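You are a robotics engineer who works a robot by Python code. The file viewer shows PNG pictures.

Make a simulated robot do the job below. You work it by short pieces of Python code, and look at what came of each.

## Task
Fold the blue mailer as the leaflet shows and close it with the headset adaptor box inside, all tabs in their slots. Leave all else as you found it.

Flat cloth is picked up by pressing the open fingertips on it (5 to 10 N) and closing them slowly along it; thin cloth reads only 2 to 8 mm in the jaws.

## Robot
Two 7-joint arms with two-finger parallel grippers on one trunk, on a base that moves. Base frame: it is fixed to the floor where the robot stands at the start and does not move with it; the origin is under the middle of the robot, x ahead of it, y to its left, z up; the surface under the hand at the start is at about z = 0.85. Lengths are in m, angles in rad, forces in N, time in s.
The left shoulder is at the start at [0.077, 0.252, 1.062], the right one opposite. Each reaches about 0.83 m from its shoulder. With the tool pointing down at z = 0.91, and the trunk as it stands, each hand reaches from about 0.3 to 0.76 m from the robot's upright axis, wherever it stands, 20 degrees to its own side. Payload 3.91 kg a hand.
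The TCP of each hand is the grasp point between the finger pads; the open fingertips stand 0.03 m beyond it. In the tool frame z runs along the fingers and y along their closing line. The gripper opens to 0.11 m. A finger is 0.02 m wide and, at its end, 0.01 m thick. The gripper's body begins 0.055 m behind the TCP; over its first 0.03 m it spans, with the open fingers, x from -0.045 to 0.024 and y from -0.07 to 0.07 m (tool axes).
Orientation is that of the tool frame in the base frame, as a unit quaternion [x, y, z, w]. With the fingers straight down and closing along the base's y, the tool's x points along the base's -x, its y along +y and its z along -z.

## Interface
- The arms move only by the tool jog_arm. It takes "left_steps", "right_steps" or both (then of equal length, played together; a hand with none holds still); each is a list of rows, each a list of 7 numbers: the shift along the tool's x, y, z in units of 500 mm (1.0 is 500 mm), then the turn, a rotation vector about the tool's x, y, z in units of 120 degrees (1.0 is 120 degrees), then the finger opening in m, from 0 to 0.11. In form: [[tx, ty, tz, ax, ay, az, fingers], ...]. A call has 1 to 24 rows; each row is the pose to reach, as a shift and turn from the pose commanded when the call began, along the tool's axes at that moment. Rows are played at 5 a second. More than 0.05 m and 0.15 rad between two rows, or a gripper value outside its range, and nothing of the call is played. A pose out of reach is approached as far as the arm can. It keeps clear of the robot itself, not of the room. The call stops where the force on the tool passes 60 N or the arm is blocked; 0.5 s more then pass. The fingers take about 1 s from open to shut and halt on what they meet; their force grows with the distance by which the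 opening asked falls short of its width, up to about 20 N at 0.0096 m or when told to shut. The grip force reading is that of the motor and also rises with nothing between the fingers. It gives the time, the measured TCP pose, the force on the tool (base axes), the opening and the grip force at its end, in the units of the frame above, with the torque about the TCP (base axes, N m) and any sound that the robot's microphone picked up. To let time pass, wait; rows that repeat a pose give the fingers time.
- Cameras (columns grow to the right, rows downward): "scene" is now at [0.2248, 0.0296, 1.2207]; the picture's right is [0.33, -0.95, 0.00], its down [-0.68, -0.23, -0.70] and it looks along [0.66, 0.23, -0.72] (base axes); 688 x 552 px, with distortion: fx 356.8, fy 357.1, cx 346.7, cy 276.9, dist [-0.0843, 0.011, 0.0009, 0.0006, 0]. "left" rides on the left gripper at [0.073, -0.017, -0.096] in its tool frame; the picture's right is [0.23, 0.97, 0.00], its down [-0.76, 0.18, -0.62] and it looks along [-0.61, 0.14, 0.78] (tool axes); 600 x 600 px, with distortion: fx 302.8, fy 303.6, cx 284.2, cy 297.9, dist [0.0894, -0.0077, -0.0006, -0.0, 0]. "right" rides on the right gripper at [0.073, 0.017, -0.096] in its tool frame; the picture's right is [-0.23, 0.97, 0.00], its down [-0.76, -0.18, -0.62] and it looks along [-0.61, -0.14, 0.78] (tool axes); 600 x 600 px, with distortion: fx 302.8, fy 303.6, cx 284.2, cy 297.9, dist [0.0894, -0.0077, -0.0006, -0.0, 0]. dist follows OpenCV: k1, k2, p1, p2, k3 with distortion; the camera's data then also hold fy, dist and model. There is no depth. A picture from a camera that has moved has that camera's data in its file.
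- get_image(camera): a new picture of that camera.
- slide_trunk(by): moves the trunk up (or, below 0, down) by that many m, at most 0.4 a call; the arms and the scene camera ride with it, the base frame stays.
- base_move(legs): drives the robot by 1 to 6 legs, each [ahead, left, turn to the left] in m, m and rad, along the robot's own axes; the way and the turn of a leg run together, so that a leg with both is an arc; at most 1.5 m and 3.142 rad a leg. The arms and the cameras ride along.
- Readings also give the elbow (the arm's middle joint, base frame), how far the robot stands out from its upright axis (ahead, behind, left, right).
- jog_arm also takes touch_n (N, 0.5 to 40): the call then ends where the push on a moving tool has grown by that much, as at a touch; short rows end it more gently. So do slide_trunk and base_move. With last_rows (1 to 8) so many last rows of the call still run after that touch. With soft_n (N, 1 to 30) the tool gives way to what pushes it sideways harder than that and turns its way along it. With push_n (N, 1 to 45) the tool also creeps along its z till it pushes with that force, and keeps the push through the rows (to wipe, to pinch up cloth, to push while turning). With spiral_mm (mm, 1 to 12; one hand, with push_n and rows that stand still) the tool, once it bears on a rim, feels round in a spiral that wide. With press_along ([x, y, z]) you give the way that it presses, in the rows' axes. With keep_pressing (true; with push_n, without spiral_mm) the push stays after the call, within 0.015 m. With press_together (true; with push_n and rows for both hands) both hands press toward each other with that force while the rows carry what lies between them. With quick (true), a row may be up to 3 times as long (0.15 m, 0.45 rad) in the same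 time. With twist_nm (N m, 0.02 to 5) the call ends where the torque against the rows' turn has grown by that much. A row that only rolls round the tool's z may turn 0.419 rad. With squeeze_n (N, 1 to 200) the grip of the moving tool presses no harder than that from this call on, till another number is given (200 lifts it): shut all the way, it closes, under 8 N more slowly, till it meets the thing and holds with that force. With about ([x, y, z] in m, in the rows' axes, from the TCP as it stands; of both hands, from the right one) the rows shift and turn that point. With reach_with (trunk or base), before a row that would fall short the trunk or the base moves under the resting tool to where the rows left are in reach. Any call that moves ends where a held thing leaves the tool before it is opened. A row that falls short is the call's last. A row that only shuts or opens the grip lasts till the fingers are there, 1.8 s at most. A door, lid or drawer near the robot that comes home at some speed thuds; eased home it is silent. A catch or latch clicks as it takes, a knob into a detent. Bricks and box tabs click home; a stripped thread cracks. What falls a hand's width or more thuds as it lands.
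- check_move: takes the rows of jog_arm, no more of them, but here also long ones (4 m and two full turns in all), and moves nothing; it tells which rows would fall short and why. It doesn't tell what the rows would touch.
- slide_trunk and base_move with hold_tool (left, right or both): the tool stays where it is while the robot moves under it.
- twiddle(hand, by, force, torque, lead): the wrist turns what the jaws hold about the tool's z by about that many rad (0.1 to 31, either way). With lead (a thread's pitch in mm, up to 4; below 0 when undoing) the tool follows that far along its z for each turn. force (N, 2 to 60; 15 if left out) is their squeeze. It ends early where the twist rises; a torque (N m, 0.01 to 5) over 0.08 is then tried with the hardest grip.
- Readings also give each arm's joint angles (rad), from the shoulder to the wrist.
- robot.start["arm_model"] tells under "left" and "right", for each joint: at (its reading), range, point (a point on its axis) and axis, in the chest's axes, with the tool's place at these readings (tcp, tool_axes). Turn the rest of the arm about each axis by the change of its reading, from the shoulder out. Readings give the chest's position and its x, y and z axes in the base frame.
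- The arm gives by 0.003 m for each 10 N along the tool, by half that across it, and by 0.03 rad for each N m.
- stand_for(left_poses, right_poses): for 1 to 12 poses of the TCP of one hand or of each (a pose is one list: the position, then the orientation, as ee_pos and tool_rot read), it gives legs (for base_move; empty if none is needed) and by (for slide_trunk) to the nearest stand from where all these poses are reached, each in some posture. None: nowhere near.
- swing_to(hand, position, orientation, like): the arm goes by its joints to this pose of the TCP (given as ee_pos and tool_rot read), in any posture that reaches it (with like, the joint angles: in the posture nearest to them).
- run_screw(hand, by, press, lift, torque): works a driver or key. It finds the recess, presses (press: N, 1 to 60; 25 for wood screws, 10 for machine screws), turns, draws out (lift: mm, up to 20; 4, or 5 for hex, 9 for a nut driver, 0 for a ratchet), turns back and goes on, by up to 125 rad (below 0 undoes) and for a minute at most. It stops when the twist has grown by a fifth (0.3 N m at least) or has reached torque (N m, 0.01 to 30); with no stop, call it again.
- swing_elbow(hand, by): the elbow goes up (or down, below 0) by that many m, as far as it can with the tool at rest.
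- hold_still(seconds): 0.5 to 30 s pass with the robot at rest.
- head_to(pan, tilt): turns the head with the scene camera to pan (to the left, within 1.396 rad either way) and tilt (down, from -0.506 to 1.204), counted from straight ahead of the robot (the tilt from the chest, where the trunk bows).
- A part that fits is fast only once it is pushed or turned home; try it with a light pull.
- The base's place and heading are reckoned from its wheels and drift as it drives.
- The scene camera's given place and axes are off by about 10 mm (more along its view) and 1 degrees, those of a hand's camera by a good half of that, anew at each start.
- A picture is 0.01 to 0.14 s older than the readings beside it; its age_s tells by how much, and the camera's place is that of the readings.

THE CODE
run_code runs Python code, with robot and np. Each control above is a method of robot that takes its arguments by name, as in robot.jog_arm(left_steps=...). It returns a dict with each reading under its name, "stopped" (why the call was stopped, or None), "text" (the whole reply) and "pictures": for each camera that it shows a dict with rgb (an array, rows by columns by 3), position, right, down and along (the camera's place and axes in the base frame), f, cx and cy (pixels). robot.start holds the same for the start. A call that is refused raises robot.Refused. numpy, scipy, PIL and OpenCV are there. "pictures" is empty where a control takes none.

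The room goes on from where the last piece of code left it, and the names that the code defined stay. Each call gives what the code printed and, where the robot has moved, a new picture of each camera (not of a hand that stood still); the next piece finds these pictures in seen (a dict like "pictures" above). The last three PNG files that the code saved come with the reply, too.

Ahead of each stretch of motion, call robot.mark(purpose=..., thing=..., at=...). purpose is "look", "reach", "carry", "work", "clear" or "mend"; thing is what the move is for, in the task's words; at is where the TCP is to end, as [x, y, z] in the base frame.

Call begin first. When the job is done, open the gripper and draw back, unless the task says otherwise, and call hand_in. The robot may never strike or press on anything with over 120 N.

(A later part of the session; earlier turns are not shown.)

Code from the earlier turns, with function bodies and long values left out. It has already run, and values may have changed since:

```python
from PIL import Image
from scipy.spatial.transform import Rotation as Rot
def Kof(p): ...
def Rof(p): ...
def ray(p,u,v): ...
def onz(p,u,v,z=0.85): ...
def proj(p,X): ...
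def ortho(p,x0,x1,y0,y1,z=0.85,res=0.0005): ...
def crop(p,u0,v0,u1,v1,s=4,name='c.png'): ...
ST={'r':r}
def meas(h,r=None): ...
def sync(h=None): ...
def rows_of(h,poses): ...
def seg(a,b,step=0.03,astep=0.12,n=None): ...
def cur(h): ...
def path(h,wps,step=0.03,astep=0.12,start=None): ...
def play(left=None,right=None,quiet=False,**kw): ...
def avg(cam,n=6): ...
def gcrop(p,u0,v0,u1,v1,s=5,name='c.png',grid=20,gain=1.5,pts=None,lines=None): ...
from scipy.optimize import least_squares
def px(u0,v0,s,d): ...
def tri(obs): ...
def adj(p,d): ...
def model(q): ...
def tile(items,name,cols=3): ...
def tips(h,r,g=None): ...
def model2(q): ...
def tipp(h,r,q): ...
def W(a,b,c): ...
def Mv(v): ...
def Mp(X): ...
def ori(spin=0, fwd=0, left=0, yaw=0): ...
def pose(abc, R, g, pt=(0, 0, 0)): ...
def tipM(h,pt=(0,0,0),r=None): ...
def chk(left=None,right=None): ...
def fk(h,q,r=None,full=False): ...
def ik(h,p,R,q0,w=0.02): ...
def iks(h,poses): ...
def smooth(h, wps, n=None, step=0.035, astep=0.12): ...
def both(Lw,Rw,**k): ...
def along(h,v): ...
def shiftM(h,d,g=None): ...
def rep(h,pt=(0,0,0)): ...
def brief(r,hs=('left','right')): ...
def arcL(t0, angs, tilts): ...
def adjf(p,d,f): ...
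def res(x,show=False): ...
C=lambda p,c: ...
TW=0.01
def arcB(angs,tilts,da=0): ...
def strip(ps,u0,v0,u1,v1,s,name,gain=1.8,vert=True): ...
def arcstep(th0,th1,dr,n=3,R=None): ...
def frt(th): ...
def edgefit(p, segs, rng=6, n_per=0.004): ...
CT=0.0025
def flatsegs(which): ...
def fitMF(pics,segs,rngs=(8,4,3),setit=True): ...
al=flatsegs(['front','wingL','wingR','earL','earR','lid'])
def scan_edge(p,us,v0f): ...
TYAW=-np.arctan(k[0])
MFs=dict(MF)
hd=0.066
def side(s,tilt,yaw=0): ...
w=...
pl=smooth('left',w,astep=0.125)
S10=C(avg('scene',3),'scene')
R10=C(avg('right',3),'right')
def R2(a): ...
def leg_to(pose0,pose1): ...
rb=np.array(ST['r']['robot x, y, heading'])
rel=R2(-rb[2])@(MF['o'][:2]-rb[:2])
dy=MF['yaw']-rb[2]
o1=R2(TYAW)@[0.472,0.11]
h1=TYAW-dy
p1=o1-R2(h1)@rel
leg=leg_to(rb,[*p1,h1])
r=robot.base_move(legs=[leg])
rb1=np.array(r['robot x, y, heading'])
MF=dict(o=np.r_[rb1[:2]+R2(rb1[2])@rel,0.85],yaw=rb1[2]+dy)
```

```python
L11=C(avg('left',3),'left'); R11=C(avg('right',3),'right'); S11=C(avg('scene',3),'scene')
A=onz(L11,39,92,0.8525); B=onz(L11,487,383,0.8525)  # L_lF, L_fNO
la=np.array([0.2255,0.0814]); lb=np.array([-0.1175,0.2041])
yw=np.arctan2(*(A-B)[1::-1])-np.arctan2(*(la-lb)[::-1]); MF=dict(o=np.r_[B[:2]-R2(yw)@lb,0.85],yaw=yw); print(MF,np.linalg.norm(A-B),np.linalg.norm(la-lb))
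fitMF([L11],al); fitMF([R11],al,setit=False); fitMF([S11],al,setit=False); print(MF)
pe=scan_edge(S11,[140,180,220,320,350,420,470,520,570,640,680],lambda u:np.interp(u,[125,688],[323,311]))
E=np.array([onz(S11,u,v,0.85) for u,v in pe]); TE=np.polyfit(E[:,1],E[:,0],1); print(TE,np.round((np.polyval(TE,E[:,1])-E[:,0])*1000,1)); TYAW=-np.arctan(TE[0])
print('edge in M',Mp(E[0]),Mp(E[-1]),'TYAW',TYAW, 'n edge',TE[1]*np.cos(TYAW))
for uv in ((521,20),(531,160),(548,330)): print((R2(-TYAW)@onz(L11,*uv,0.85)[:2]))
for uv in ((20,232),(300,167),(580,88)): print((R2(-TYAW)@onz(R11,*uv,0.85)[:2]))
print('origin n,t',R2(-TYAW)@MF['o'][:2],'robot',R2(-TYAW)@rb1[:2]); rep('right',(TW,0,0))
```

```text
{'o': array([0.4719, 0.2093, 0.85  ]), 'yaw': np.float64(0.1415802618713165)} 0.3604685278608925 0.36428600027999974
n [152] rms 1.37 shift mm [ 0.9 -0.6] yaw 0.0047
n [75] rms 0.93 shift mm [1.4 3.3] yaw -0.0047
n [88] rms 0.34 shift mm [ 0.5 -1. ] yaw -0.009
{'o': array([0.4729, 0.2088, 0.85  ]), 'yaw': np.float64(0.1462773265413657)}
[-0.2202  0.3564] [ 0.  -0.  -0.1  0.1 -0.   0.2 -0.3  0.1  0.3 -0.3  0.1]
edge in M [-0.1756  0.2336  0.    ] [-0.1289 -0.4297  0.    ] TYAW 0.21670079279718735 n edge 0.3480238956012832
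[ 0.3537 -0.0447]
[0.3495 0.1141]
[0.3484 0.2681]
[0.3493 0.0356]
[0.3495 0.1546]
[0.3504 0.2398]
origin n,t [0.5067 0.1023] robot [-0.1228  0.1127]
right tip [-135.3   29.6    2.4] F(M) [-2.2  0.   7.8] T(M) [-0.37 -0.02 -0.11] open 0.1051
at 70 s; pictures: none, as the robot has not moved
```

```python
MF['yaw']-=0.004
robot.mark(purpose="mend",thing="blue mailer (to the table's front edge)",at=list(pose((-0.055,0,0.003),ori(0,20),0.105,(TW,0,0))[0]))
sync('right')
w=[shiftM('right',(0.005,0,0.018)),pose((-0.055,0,0.018),ori(0,20),0.105,(TW,0,0)),pose((-0.05,0,0.011),ori(0,20),0.105,(TW,0,0))]
r=play(right=smooth('right',w,n=7)); sync('right')
r=play(right=path('right',[pose((-0.05,0,-0.003),ori(0,20),0.105,(TW,0,0))],0.003),touch_n=3)
r=play(right=[cur('right')]*3,push_n=10,press_along=along('right',(0,0,-1)),keep_pressing=True); sync('right')
def carry(h,o1,yaw1,n):
    # rows that take the mailer frame to (o1,yaw1) with the hand fixed to it
    p,R,g=cur(h); out=[]
    for t in np.arange(1,n+1)/n:
        t=t-0.6*np.sin(2*np.pi*t)/(2*np.pi); Rz=Rot.from_euler('z',(yaw1-MF['yaw'])*t)
        out.append((MF['o']+(o1-MF['o'])*t+Rz.apply(p-MF['o']),Rz*R,g))
    return out
o1=np.r_[R2(TYAW)@[0.428,0.108],0.85]
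robot.mark(purpose="carry",thing="blue mailer (to the table's front edge)",at=list(carry('right',o1,TYAW,14)[-1][0]))
r=play(right=carry('right',o1,TYAW,14),push_n=10,press_along=along('right',(0,0,-1)),keep_pressing=True); sync('right')
MF=dict(o=o1,yaw=TYAW)
L12=C(avg('left',3),'left'); R12=C(avg('right',3),'right'); S12=C(avg('scene',3),'scene')
```

```text
right tip mm [-40.9   1.3  14.2] err [-0.3  1.4 -0.2] aerr [-0.003 -0.001 -0.   ] F [ 0.3 -0.2  0.5] T [-0.01  0.    0.  ] open 0.1053 gf 0.0
  t 71.3 []
right tip mm [-39.8  -0.4   5.8] err [ 0.7 -0.3  5.4] aerr [-0.002 -0.002 -0.002] F [ 0.5 -0.1  0. ] T [ 0.06 -0.04  0.  ] open 0.1053 gf 0.1
  t 72.8 ["stopped in row 5 (right hand): the force on the tool changed by as much as was asked; the commanded pose now lies on the row's line, as far along as the tool got"]
right tip mm [-39.7  -0.3   5.4] err [ 0.1  0.1 -0.4] aerr [ 0.002 -0.     0.   ] F [ 0.1 -0.6  9.4] T [ 0.   -0.04 -0.01] open 0.1049 gf 0.1
  t 73.7 []
right tip mm [-117.4   -3.6    5.5] err [ 0.9 -0.2  0. ] aerr [ 0.001 -0.007  0.001] F [ 4.7 -0.4  9.3] T [-0.05 -0.13  0.04] open 0.1049 gf 0.0
  t 76.9 []
at 77 s; pictures: scene, right
```

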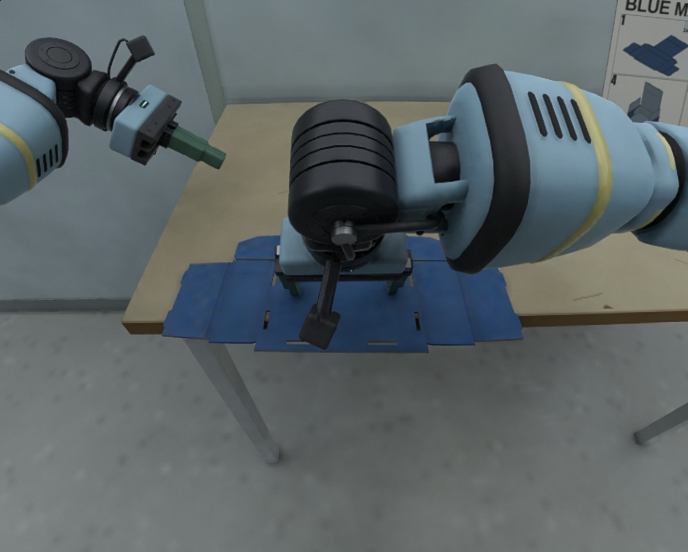

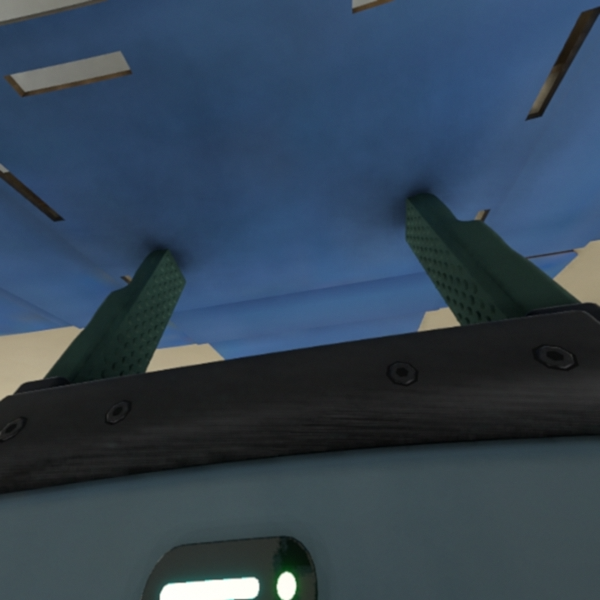

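```python
fitMF([L12],al,setit=False); fitMF([R12],al,setit=False); fitMF([S12],al); print(MF, R2(-TYAW)@MF['o'][:2])
AE=0.3495-(R2(-TYAW)@MF['o'][:2])[0]; print('table edge at a=',AE)
sync()
Rw=[shiftM('right',(-0.003,0,0.017)),pose((-0.10,0,0.02),ori(0,20),0.09,(TW,0,0)),pose((-0.113,0,0.012),ori(0,20),0.09,(TW,0,0))]
Lw=[pose((0.115,0.125,0.03),side(1,58),0)]
robot.mark(purpose="reach",thing="blue mailer (overhanging edge, and under its lid)",at=list(Rw[-1][0]))
r=play(**both(Lw,Rw,step=0.025)); sync(); rep('right',(TW,0,0))
c=tipM('right',(TW,0,0))[2]
t=shiftM('right',(0,0,-0.0047-c))
robot.mark(purpose="work",thing="blue mailer (tip its lid up)",at=list(t[0]))
r=play(right=path('right',[t],0.002)); rep('right',(TW,0,0))
L13=C(avg('left',3),'left'); Image.fromarray(L13['rgb']).save('a.png')
```

```text
n [114] rms 1.66 shift mm [9.2 0.2] yaw -0.0311
n [40] rms 0.54 shift mm [14.5  1.8] yaw -0.0438
n [63] rms 0.29 shift mm [11.3 -1.3] yaw -0.0324
{'o': array([0.4061, 0.1987, 0.85  ]), 'yaw': np.float64(0.18430192484152944)} [0.4393 0.1067]
table edge at a= -0.08983306032290223
left tip mm [112.3 123.5  31. ] err [-2.8 -1.5  1. ] aerr [ 0.001 -0.002  0.005] F [ 0.6 -0.3 -0.5] T [ 0.03 -0.02  0.01] open 0.0 gf 16.0
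right tip mm [-106.     0.2   13.2] err [-2.1  0.2 -2.1] aerr [-0.002  0.012  0.004] F [-0.1  0.8  0.4] T [0.02 0.03 0.03] open 0.0897 gf 0.1
  t 79.1 []
right tip [-115.5    0.1    9.9] F(M) [-0.1  0.8  0.4] T(M) [0.02 0.03 0.03] open 0.0897
right tip mm [-105.5   -0.3   -2.4] err [ 0.6 -0.7 -1. ] aerr [0.006 0.001 0.001] F [ 0.3 -0.3  2.3] T [ 0.08 -0.07  0.  ] open 0.0895 gf 0.1
  t 81.0 []
right tip [-114.9   -0.4   -5.7] F(M) [ 0.3 -0.3  2.3] T(M) [ 0.08 -0.07  0.  ] open 0.0895
at 81 s; pictures: scene, right, left, a.png
```

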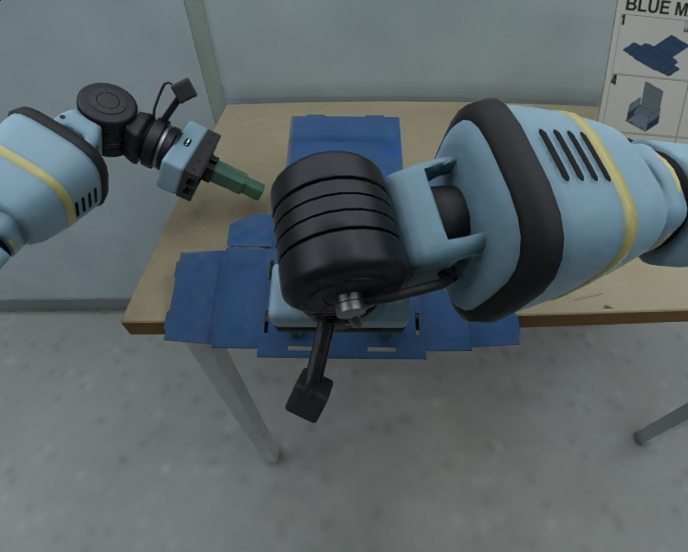

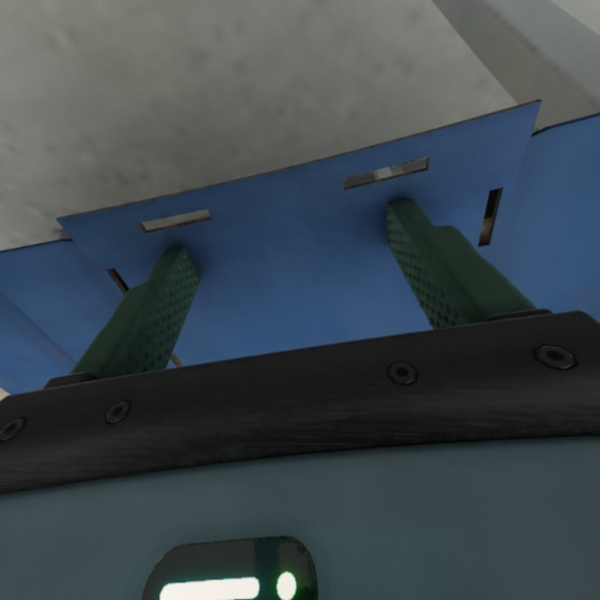

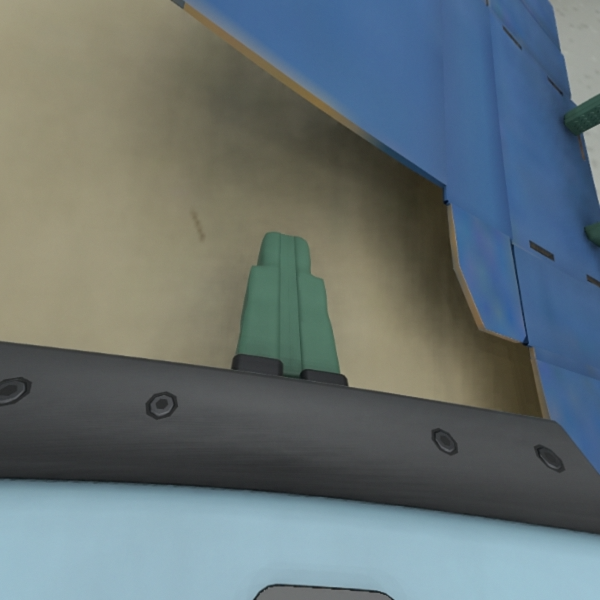

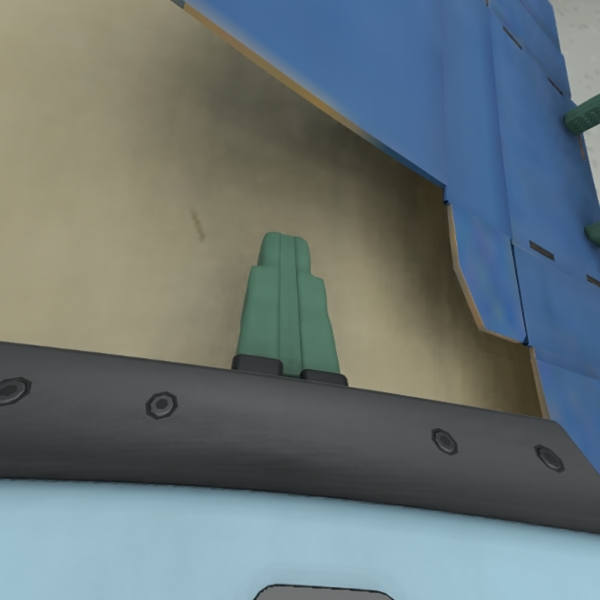

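```python
def onM(p,u,v,ax,val):
    o=Mp(p['position']); d=Mv(ray(p,u,v)); return o+d*(val-o[ax])/d[ax]
for uv in ((444,186),(330,117),(187,3)): print(onM(L13,*uv,1,0.0814))
print(onM(L13,511,240,1,0.0903),onM(L13,484,329,1,0.147))
e1=onM(L13,444,186,1,0.0814); e2=onM(L13,187,3,1,0.0814)
cl=np.interp(0.095,[e1[0],e2[0]],[e1[2],e2[2]]); print('lid top at a=.095',cl)
# tip centre so low that the finger's upper face passes under the lid's edge
ct=cl-0.003-0.006-0.0085-0.03*np.tan(np.radians(32))-0.002; print(ct)
ct=max(ct,0.012)
w=[pose((0.10,0.095,ct+0.002),side(1,58),0),pose((0.097,0.048,ct),side(1,58),0)]
robot.mark(purpose="reach",thing="blue mailer (under its lid)",at=list(w[-1][0]))
r=play(left=smooth('left',w,step=0.02))
```

```text
[0.0387 0.0814 0.0434]
[0.1034 0.0814 0.0638]
[0.1553 0.0814 0.0851]
[-0.0133  0.0903  0.0257] [0.0164 0.147  0.0355]
lid top at a=.095 0.0635726092355498
0.025326528678269976
left tip mm [97.5 47.5 26.3] err [ 0.3 -0.5  1. ] aerr [ 0.001 -0.002  0.005] F [0.8 0.3 0.6] T [-0.01  0.    0.05] open 0.0 gf 16.0
  t 82.6 []
at 83 s; pictures: scene, left
```

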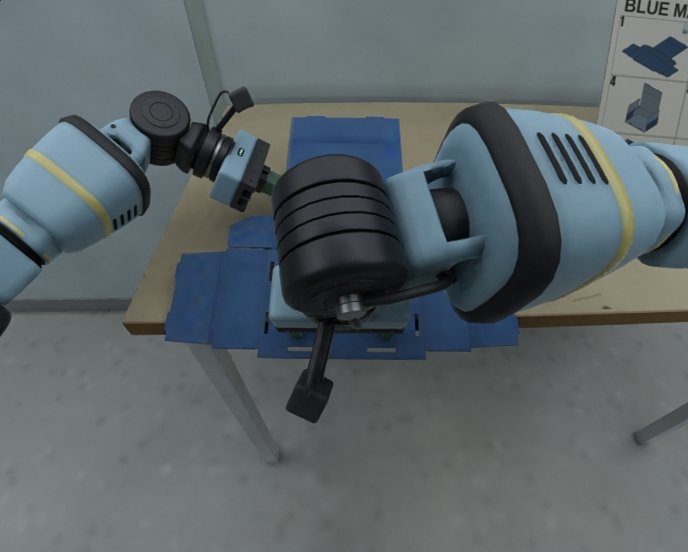

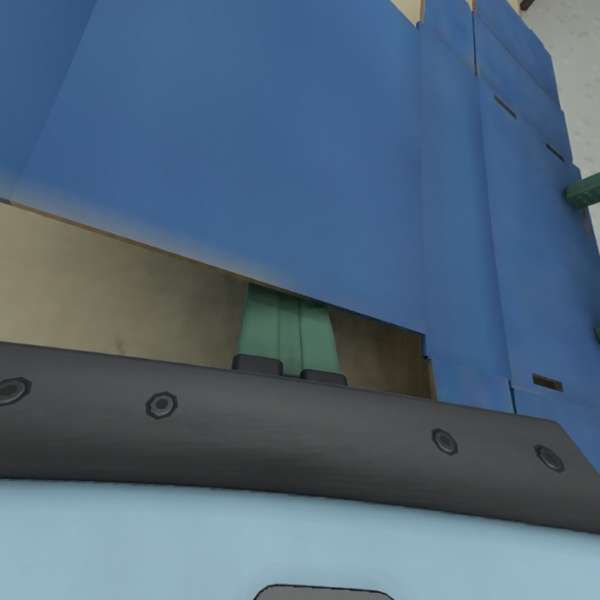

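```python
RH=ori(0,38); GH=0.07
Rw=[shiftM('right',(0,0,0.02)),pose((-0.07,-0.012,0.028),ori(0,32),GH,(TW,0,0)),pose((-0.048,-0.015,0.024),RH,GH,(TW,0,0)),pose((-0.046,-0.015,0.0005),RH,GH,(TW,0,0))]
robot.mark(purpose="work",thing="blue mailer (hold its base down)",at=list(Rw[-1][0]))
pr=smooth('right',Rw[:3],step=0.025); pr+=seg(Rw[2],Rw[3],0.006)
n=len(pr); l0=cur('left'); pl=[l0]*(n-4)+seg(l0,shiftM('left',(0,0,-0.010)),n=4)
r=play(left=pl,right=pr)
r=play(right=[cur('right')]*4,push_n=30,press_along=along('right',(0,0,-1)),keep_pressing=True); sync('right'); rep('left')
L14=C(avg('left',3),'left'); R14=C(avg('right',3),'right'); S14=C(avg('scene',3),'scene')
fl=flatsegs(['front','wingL','wingR']); fitMF([S14],fl,rngs=(10,5,3))
```

```text
left tip mm [96.5 48.4 14.5] err [-0.7  0.4 -0.8] aerr [ 0.001 -0.002  0.005] F [-0.8  1.  -1.8] T [ 0.02 -0.05  0.01] open 0.0 gf 16.0
right tip mm [-36.4 -15.1   9.9] err [ 1.3 -0.3  3. ] aerr [ 0.006 -0.015  0.005] F [ 0.2 -1.2 10.4] T [-0.13 -0.12  0.  ] open 0.0699 gf 0.0
  t 84.8 []
right tip mm [-37.2 -15.3   8.1] err [ 0.1 -0.3  0.8] aerr [ 0.    -0.034 -0.003] F [ 0.2 -2.7 30.2] T [-0.41 -0.34  0.01] open 0.0699 gf 0.0
  t 85.9 []
left tip [95.7 48.9 15.3] F(M) [-0.3 -0.2 -1.9] T(M) [-0.   -0.01  0.04] open 0.0
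n [24] rms 0.24 shift mm [-15.8  -8.5] yaw -0.0575
at 86 s; pictures: scene, right, left
```

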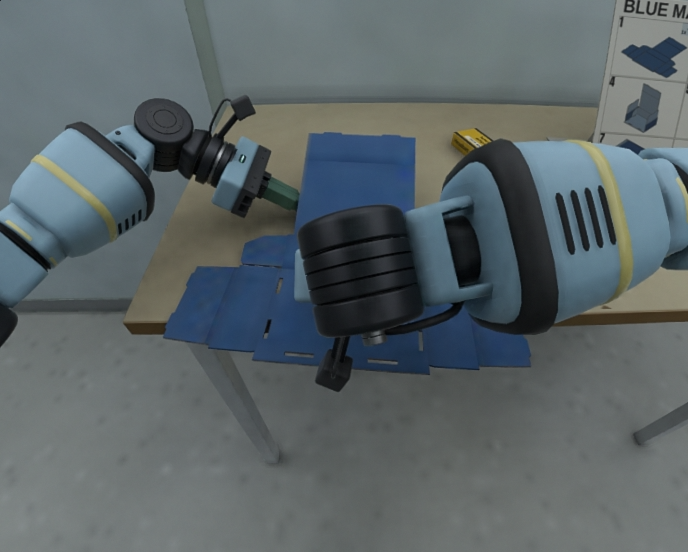

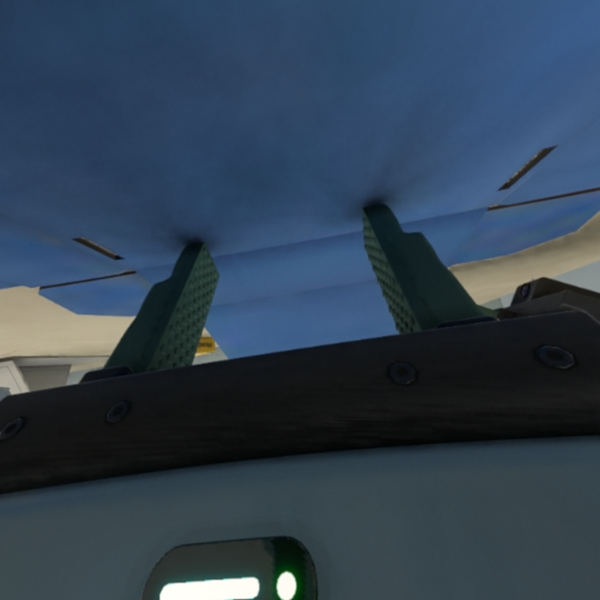

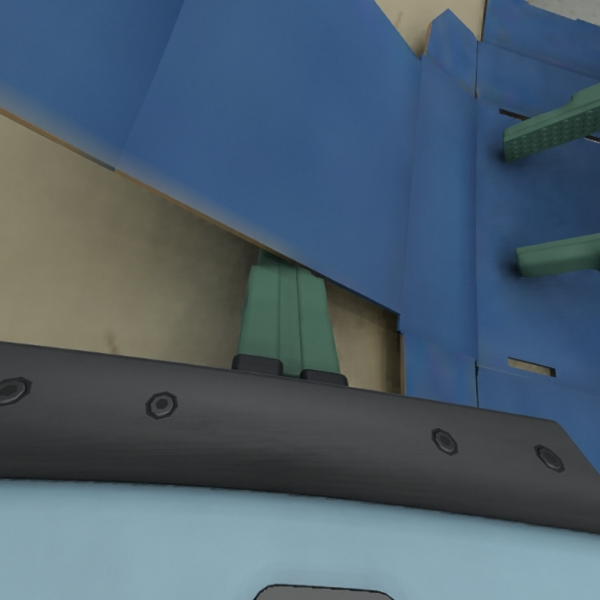

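```python
A=onz(S14,254,360,0.8525); B=onz(S14,429,374,0.8525); print(np.linalg.norm(A-B))
yw=np.arctan2(*(A-B)[1::-1])-np.pi/2; MF=dict(o=np.r_[(A+B)[:2]/2-R2(yw)@[-0.1348,0],0.85],yaw=yw)
fitMF([S14],fl,rngs=(4,3)); print(MF,R2(-TYAW)@MF['o'][:2])
print('left cam bc',onM(L14,477,360,2,CT),onM(L14,477,97,2,CT),'right cam',onM(R14,488,209,2,CT),onM(R14,135,271,2,CT))
rep('left'); rep('right',(TW,0,0))
for uv in ((398,314),(260,246),(115,169)): print(onM(L14,*uv,1,0.0814))
```

```text
0.18523627102757495
n [24] rms 0.11 shift mm [1.5 1.5] yaw 0.0097
{'o': array([0.3904, 0.1865, 0.85  ]), 'yaw': np.float64(0.11599733461047618)} [0.4213 0.0982]
left cam bc [-0.0018  0.0903  0.0025] [-0.003  -0.0882  0.0025] right cam [0.0042 0.0921 0.0025] [ 0.0004 -0.0917  0.0025]
left tip [109.2  65.6  15.3] F(M) [-0.3 -0.3 -1.9] T(M) [-0.   -0.01  0.04] open 0.0
right tip [-26.7  -8.    1.7] F(M) [ 0.4 -2.7 30.2] T(M) [-0.39 -0.37  0.01] open 0.0699
[0.0487 0.0814 0.0163]
[0.1178 0.0814 0.0478]
[0.1575 0.0814 0.0676]
at 86 s; pictures: none, as the robot has not moved
```

```python
def backT(th,r,b=0.063):
    t=np.radians(th); off=0.0025+0.01*np.sin(t)+(0.024*np.cos(t) if th<90 else -0.0085*np.cos(t))
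    return (r*np.cos(t)+off*np.sin(t),b,CT+r*np.sin(t)-off*np.cos(t))
sync('left'); RS=side(1,58)
w=[pose(backT(th,r_),RS,0) for th,r_ in ((30,0.108),(40,0.10),(50,0.092),(60,0.083),(70,0.073),(80,0.063),(90,0.054),(97,0.05),(104,0.048))]
robot.mark(purpose="work",thing="blue mailer (back wall up)",at=list(w[-1][0]))
r=play(left=smooth('left',w,step=0.012)+[w[-1]]*2,touch_n=14); brief(r,['right'])
La=C(avg('left',2),'left'); Image.fromarray(La['rgb']).save('a.png')
```

```text
left tip mm [ 3.4 62.4 56.9] err [ 0.8 -0.5  4.2] aerr [-0.009 -0.009  0.006] F [3.2 1.4 5.1] T [-0.05 -0.02  0.03] open 0.0 gf 15.6
  t 91.8 []
right tip mm [-19.1  -7.5   8.1] err [-0.1  0.   0. ] aerr [ 0.002 -0.002  0.001] F [ 1.1 -2.2 30.5] T [-0.36 -0.41  0.02] open 0.0699 gf 0.0
  t 91.8 []
at 92 s; pictures: scene, left, a.png
```

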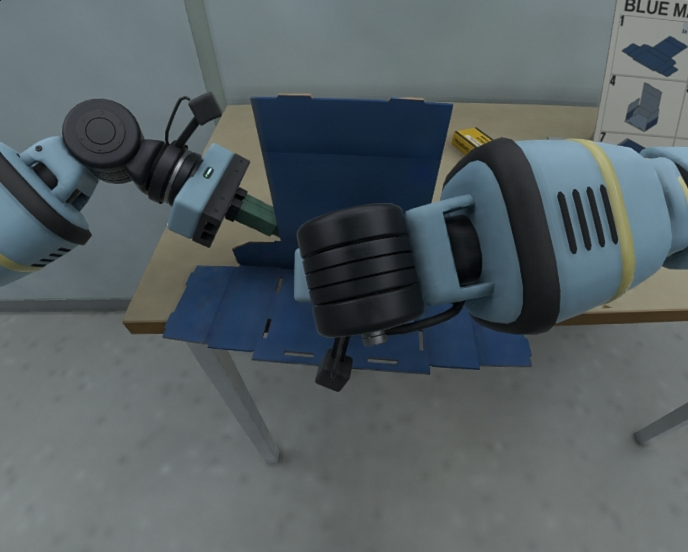

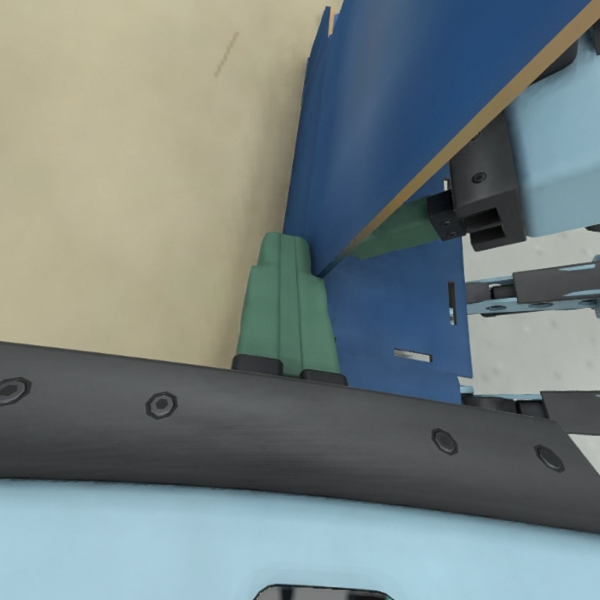

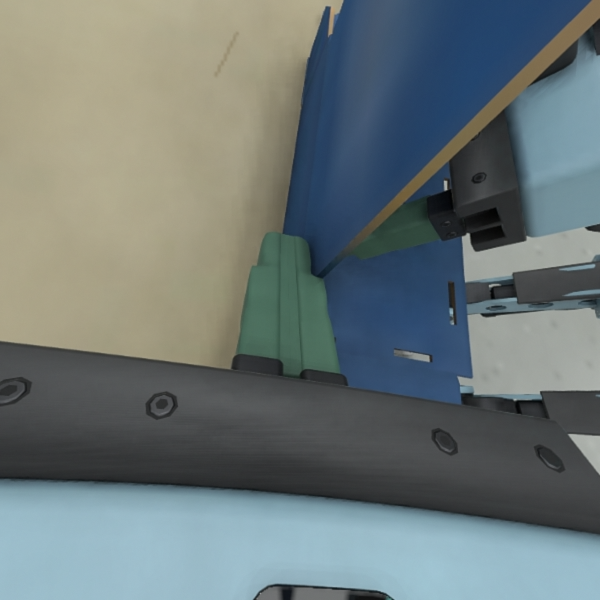

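```python
ANG=dict(B=100.,L=0.,F=0.,eL=0.,eR=0.,wL=0.,wR=0.,sL=0.,sR=0.,fL=0.,fR=0.)
def geo(A):
    d={k:np.radians(v) for k,v in A.items()}; P={}; o=np.array([0,0,CT])
    e=lambda t:np.array([np.cos(t),0,np.sin(t)]); eb=e(d['B']); nb=e(d['B']+np.pi/2); el=e(d['B']+d['L']); ef=e(d['B']+d['L']+d['F'])
    for S,s in (('L',1),('R',-1)):
        y=np.array([0,s,0.]); u=lambda t:np.array([0,s*np.cos(t),np.sin(t)]); x=np.array([-1.,0,0])
        ee=y*np.cos(d['e'+S])+nb*np.sin(d['e'+S]); ear=lambda h,l:o+h*eb+y*0.0903+l*ee
        w0=o+y*0.0942; w1=w0+0.0531*u(d['w'+S]); w2=w1+0.0057*u(d['w'+S]+d['s'+S]); uf=u(d['w'+S]+d['s'+S]+d['f'+S]); w3=w2+0.0511*uf; w4=w3+0.003*uf
        lr=o+0.0531*eb+y*0.0814; lc=lr+0.1234*el; lF=lc+0.049*ef
        q=dict(bN=w0+x*0.1348,bF=w0,bc=o+y*0.0903,sh=o+y*0.0903+0.0531*eb,lr=lr,lc=lc,lF=lF,eIN=ear(0.003,0),eN2=ear(0.003,0.053),eON=ear(0.0067,0.0567),eOF=ear(0.0348,0.0567),eC=ear(0.0493,0.0326),eIF=ear(0.0493,0),
          wNI=w0+x*0.1243,wNO=w1+x*0.1243,wFO=w1-x*0.001,fNI=w1+x*0.1209,fFI=w1+x*0.0029,spN=w2+x*0.1205,spF=w2+x*0.0032,fNO=w3+x*0.1175,fFO=w3+x*0.0059,t1n=w4+x*0.1046,t1f=w4+x*0.0847,t2n=w4+x*0.0391,t2f=w4+x*0.0191)
        for k,v in (('s1n',0.1079),('s1f',0.0816),('s2n',0.0431),('s2f',0.0166)): q[k]=o+y*0.0868+x*v
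        q['fso']=o+x*0.1241+y*0.0608; q['fsi']=o+x*0.1241+y*0.029; q['to']=lF-y*0.0234+0.003*ef; q['ti']=lF-y*0.0494+0.003*ef
        for k,v in q.items(): P[S+'_'+k]=v
    return P
def outl(A):
    P=geo(A); Ls=[['L_bF','L_bN','R_bN','R_bF','L_bF'],['L_bc','L_sh','R_sh','R_bc'],['L_lr','L_lF'[:2]+'lc','L_lF','R_lF','R_lc','R_lr'],['L_lc','R_lc']]
    for S in 'LR': Ls+=[[S+'_'+k for k in l.split()] for l in ('eIN eN2 eON eOF eC eIF','wNI wNO wFO bF','fNI spN fNO fFO spF fFI','s1n s1f','s2n s2f','fso fsi','t1n t1f','t2n t2f','to ti')]
    return [np.array([W(*P[k]) for k in l]) for l in Ls]
def fitA(obs,free,pose_free=False,setit=True):
    x0=[ANG[k] for k in free]+([0,0,0] if pose_free else [])
    def f(x):
        A=dict(ANG); A.update(zip(free,x)); P=geo(A); dx=x[len(free):] if pose_free else np.zeros(3)
        Rz=Rot.from_euler('z',MF['yaw']+np.radians(dx[2])); e=[]
        for p,o in obs: e+=list((proj(p,[MF['o']+[dx[0]/1000,dx[1]/1000,0]+Rz.apply(P[k]) for k in o])-np.array(list(o.values()))).ravel())
        return np.array(e)
    s=least_squares(f,x0,loss='soft_l1',f_scale=1.5); print({k:round(float(v),1) for k,v in zip(list(free)+['dx','dy','dyaw'],s.x)},'res',np.round(s.fun,1))
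    if setit:
        ANG.update(zip(free,s.x))
        if pose_free: MF['o']=MF['o']+[s.x[-3]/1000,s.x[-2]/1000,0]; MF['yaw']+=np.radians(s.x[-1])
S15=C(avg('scene',3),'scene')
fitA([(S15,dict(L_lF=(251,97),R_lF=(453,102),L_eOF=(233,249),L_eC=(248,242)))],['B','L'])
sync('left')
w=[pose((0.03,0.066,0.055),RS,0),pose((0.04,0.09,0.047),RS,0),pose((0.04,0.126,0.034),RS,0)]
robot.mark(purpose="reach",thing="blue mailer (left ear)",at=list(w[-1][0]))
r=play(left=smooth('left',w,step=0.012))
S16=C(avg('scene',3),'scene'); L16=C(avg('left',3),'left'); R16=C(avg('right',3),'right')
Image.fromarray(R16['rgb']).save('a.png')
```

```text
{'B': 97.8, 'L': -4.5} res [ 0.4 -0.2 -2.8  0.8 -1.6 -0.6 -0.6 -0.2]
left tip mm [ 39.4 126.6  31.3] err [-0.4  0.5 -2.5] aerr [ 0.006  0.005 -0.004] F [ 0.9  0.6 -0.1] T [0.02 0.02 0.02] open 0.0 gf 16.1
  t 94.9 []
at 95 s; pictures: scene, left, a.png
```

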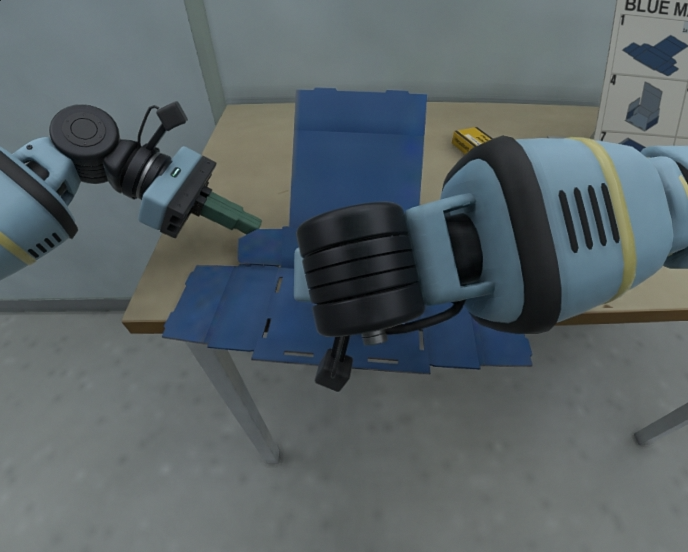

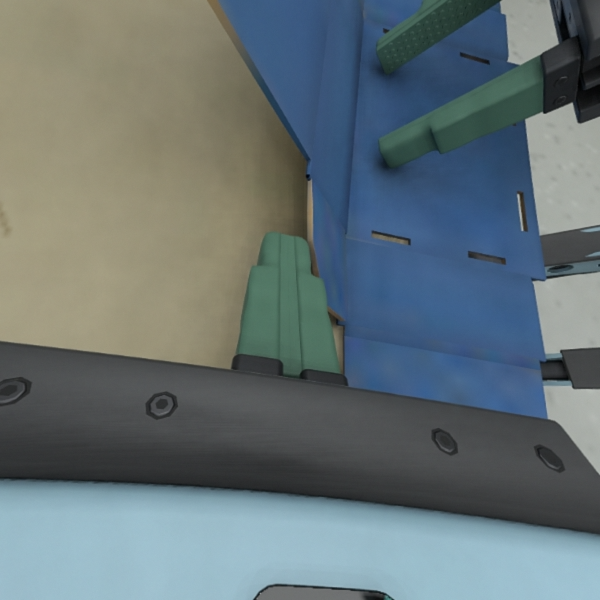

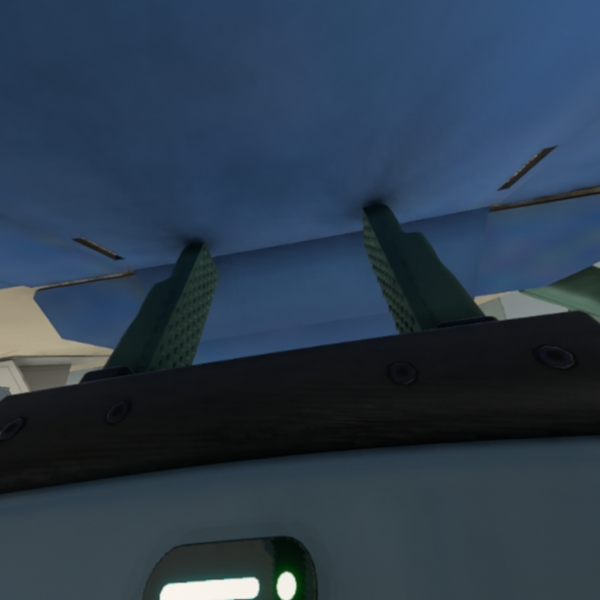

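```python
ANG.update(B=60)
fitA([(S16,dict(L_lF=(297,91),R_lF=(426,95),L_lr=(289,227),L_eOF=(239,239),L_eC=(260,229))),(L16,dict(L_lr=(309,159),L_sh=(310,175),L_bc=(348,238)))],['B','L'])
gcrop(S16,150,70,550,390,4,'a.png',lines=outl(ANG))
gcrop(L16,190,0,600,420,3,'b.png',lines=outl(ANG))
```

```text
{'B': 51.8, 'L': -6.5} res [-1.9  0.  -2.1  0.1 -1.1 -0.9 -0.8 -1.  -3.7 -1.4  0.2 -5.5 -2.6 -5.2 -6.6 -7.2]
at 95 s; pictures: a.png, b.png
```

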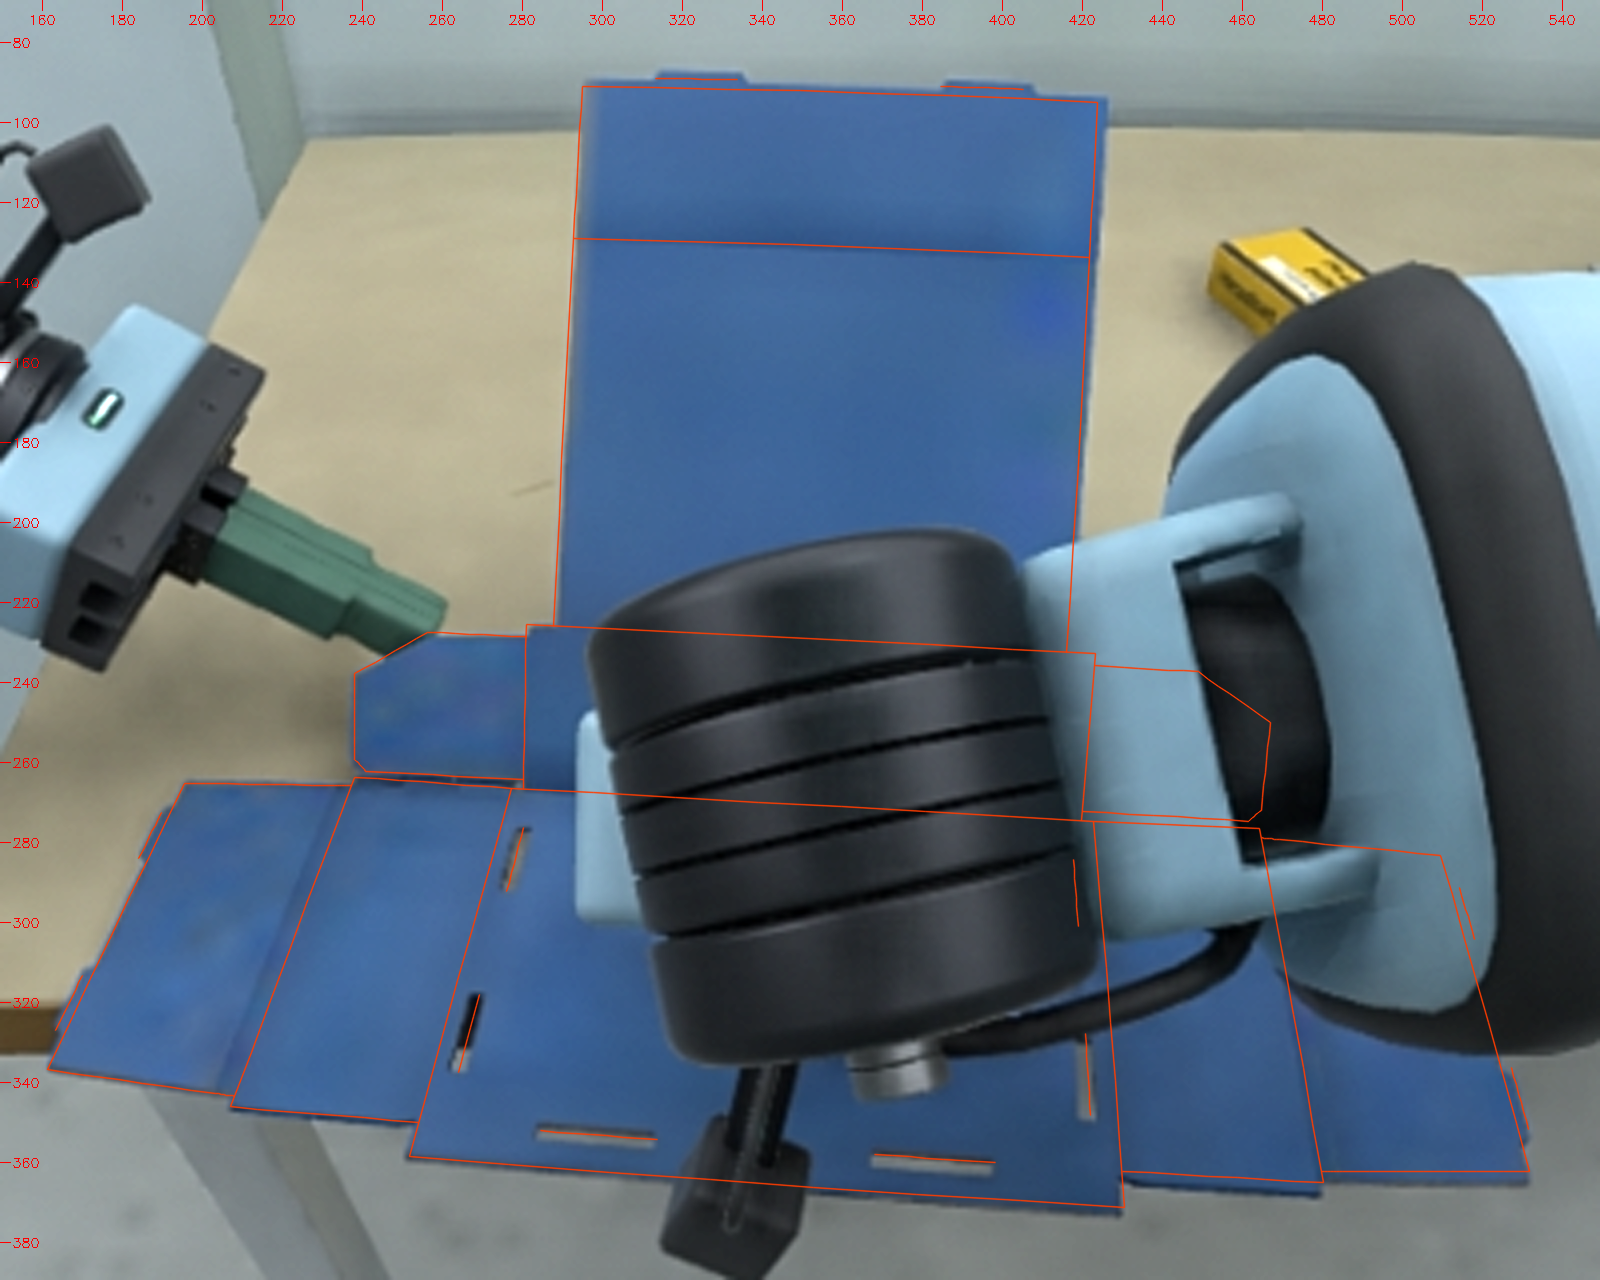

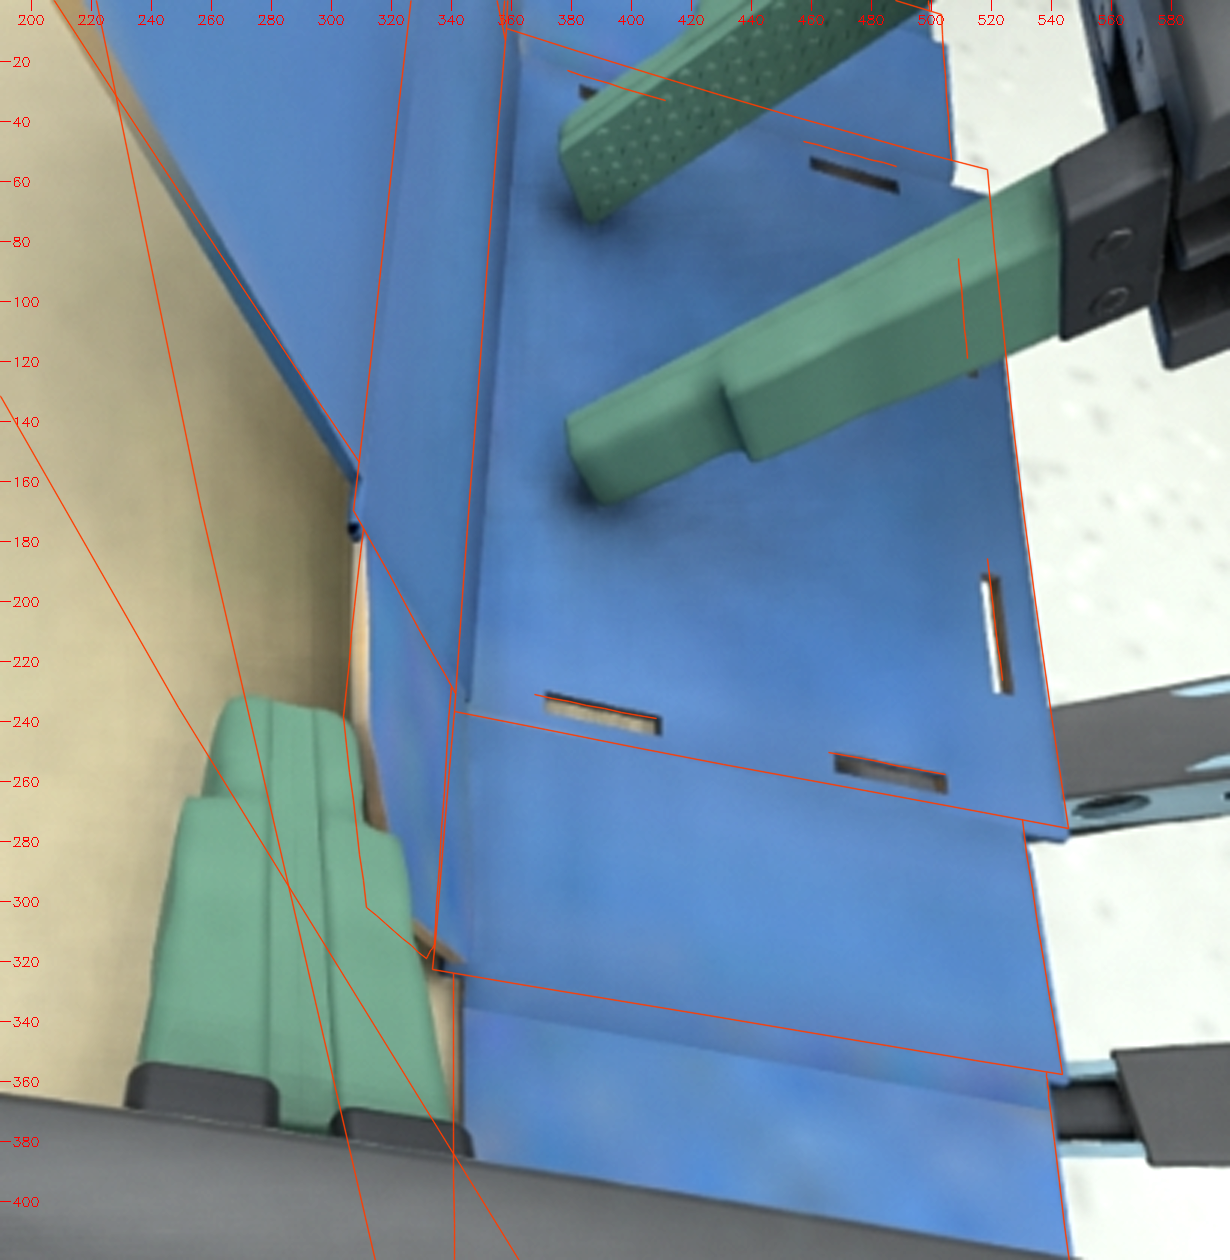

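```python
MFs=dict(MF); rb=np.array(ST['r']['robot x, y, heading'])
for D in (0.62,0.67):
    MF=dict(o=np.array([rb[0]+D*np.cos(rb[2]),rb[1]+D*np.sin(rb[2]),0.85]),yaw=rb[2]); print('D',D)
    PR=[pose((-0.055,-0.01,0.02),ori(0,55),0.07,(TW,0,0)),pose((-0.055,-0.01,0.003),ori(0,78),0.07,(TW,0,0))]
    iks('right',PR); chk(right=PR)
    PR=[pose((-0.055,-0.01,0.02),ori(0,55,0,15),0.07,(TW,0,0)),pose((-0.055,-0.01,0.003),ori(0,78,0,20),0.07,(TW,0,0))]
    iks('right',PR); chk(right=PR)
    for h,s in (('left',1),('right',-1)):
        P=[pose((0.04,s*0.06,0.04),side(s,58),0),pose((-0.03,s*0.06,0.04),side(s,58),0),pose((-0.04,s*0.06,0.03),side(s,58,40),0),pose((-0.11,s*0.19,-0.015),side(s,60,40),0),pose((-0.07,s*0.10,0.05),side(s,60),0),pose((-0.07,s*0.06,0.05),side(s,15),0),pose((-0.05,0,0.003),ori(0,38),0)]
        chk(**{h:P})
MF=MFs
```

```text
D 0.62
[ 2.18  0.27 -1.78  1.99 -2.56  1.58 -1.31] 0.0 0.0 elbow [ 0.32 -0.14  1.07]
[ 2.31  0.05 -2.23  2.01 -2.86  1.72 -0.84] 0.0 0.0 elbow [ 0.31 -0.07  1.1 ]
every row is in reach
[ 2.18  0.41 -1.79  2.07 -2.62  1.33 -1.5 ] 0.0 0.0 elbow [ 0.32 -0.18  1.07]
[ 2.66 -0.15 -2.57  2.11 -2.86  1.38 -0.45] 0.0101 0.11 elbow [ 0.26 -0.02  1.2 ]
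right hand would fall short: row 2 (row 2: joint 5 at its end (1 is at the shoulder); short by 0.016 m and 0.244 rad; another posture of the arm reaches the last pose; with reach_with the robot looks for a place from which the rows are in reach)
left hand would fall short: row 7 (row 7: the arm would meet the other arm; short by 0.034 m and 0.716 rad; the last pose is in reach with the trunk moved by -0.15 m; with reach_with the robot looks for a place from which the rows are in reach)
every row is in reach
D 0.67
[ 2.18  0.26 -1.78  1.83 -2.55  1.45 -1.41] 0.0 0.0 elbow [ 0.32 -0.13  1.07]
[ 2.33  0.06 -2.25  1.86 -2.86  1.56 -0.86] 0.0 0.0 elbow [ 0.31 -0.07  1.11]
every row is in reach
[ 2.18  0.4  -1.78  1.9  -2.59  1.2  -1.59] 0.0 0.0 elbow [ 0.32 -0.18  1.06]
[ 2.63 -0.1  -2.57  1.95 -2.86  1.22 -0.53] 0.0111 0.14 elbow [ 0.27 -0.03  1.19]
right hand would fall short: row 2 (row 2: joint 5 at its end (1 is at the shoulder); short by 0.016 m and 0.244 rad; another posture of the arm reaches the last pose; with reach_with the robot looks for a place from which the rows are in reach)
left hand would fall short: row 7 (row 7: the arm would meet the other arm; short by 0.003 m and 0.07 rad; the last pose is in reach with the trunk moved by -0.05 m; with reach_with the robot looks for a place from which the rows are in reach)
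every row is in reach
at 95 s; pictures: scene
```

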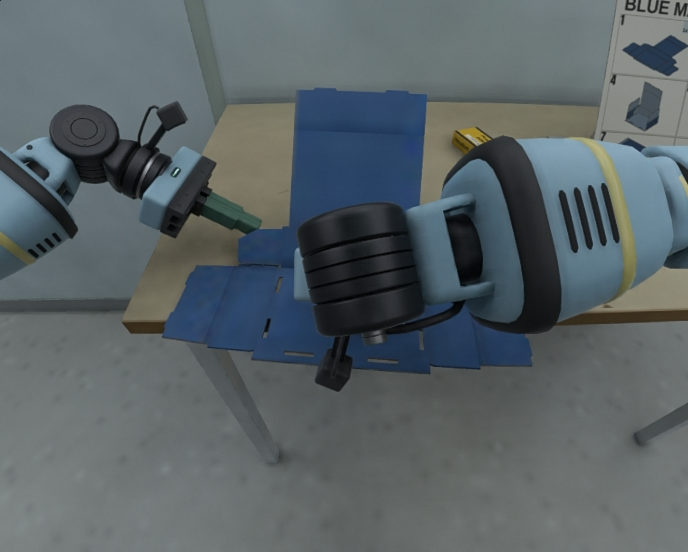

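```python
robot.mark(purpose="reach",thing="blue mailer (hold its base down, hand low)",at=list(pose((-0.052,-0.008,0.003),ori(0,72),GH,(TW,0,0))[0]))
sync('right')
r=play(right=smooth('right',[shiftM('right',(-0.003,0,0.035))],n=4)); sync('right')
rb=np.array(ST['r']['robot x, y, heading']); leg=leg_to(rb,[*W(-0.635,0,0)[:2],MF['yaw']]); print(leg)
r=robot.base_move(legs=[leg],hold_tool='left'); ST['r']=r; sync(); brief(r); print(r['robot x, y, heading'])
S17=C(avg('scene',3),'scene'); L17=C(avg('left',3),'left')
gcrop(S17,150,70,550,390,4,'a.png',lines=outl(ANG))
```

```text
right tip mm [-20.1  -8.5  29.3] err [  2.8  -1.2 -13.2] aerr [0.003 0.032 0.005] F [-0.6  0.4  0.2] T [-0.03 -0.01 -0.03] open 0.07 gf 0.0
  t 96.0 []
[-0.08972223632423817, 0.044787780958480974, -0.09500266538952382]
left tip mm [ 39.4 130.8  29.1] err [0. 0. 0.] aerr [0. 0. 0.] F [ 0.4 -0.   0.5] T [ 0.04 -0.02 -0.02] open 0.0 gf 15.8
right tip mm [-111.5  -13.3   28.7] err [0. 0. 0.] aerr [0. 0. 0.] F [ 0.3 -0.7  0.3] T [-0.01  0.    0.04] open 0.07 gf 0.1
  t 98.7 []
[-0.2341, 0.1114, 0.125]
at 99 s; pictures: scene, right, left, a.png
```

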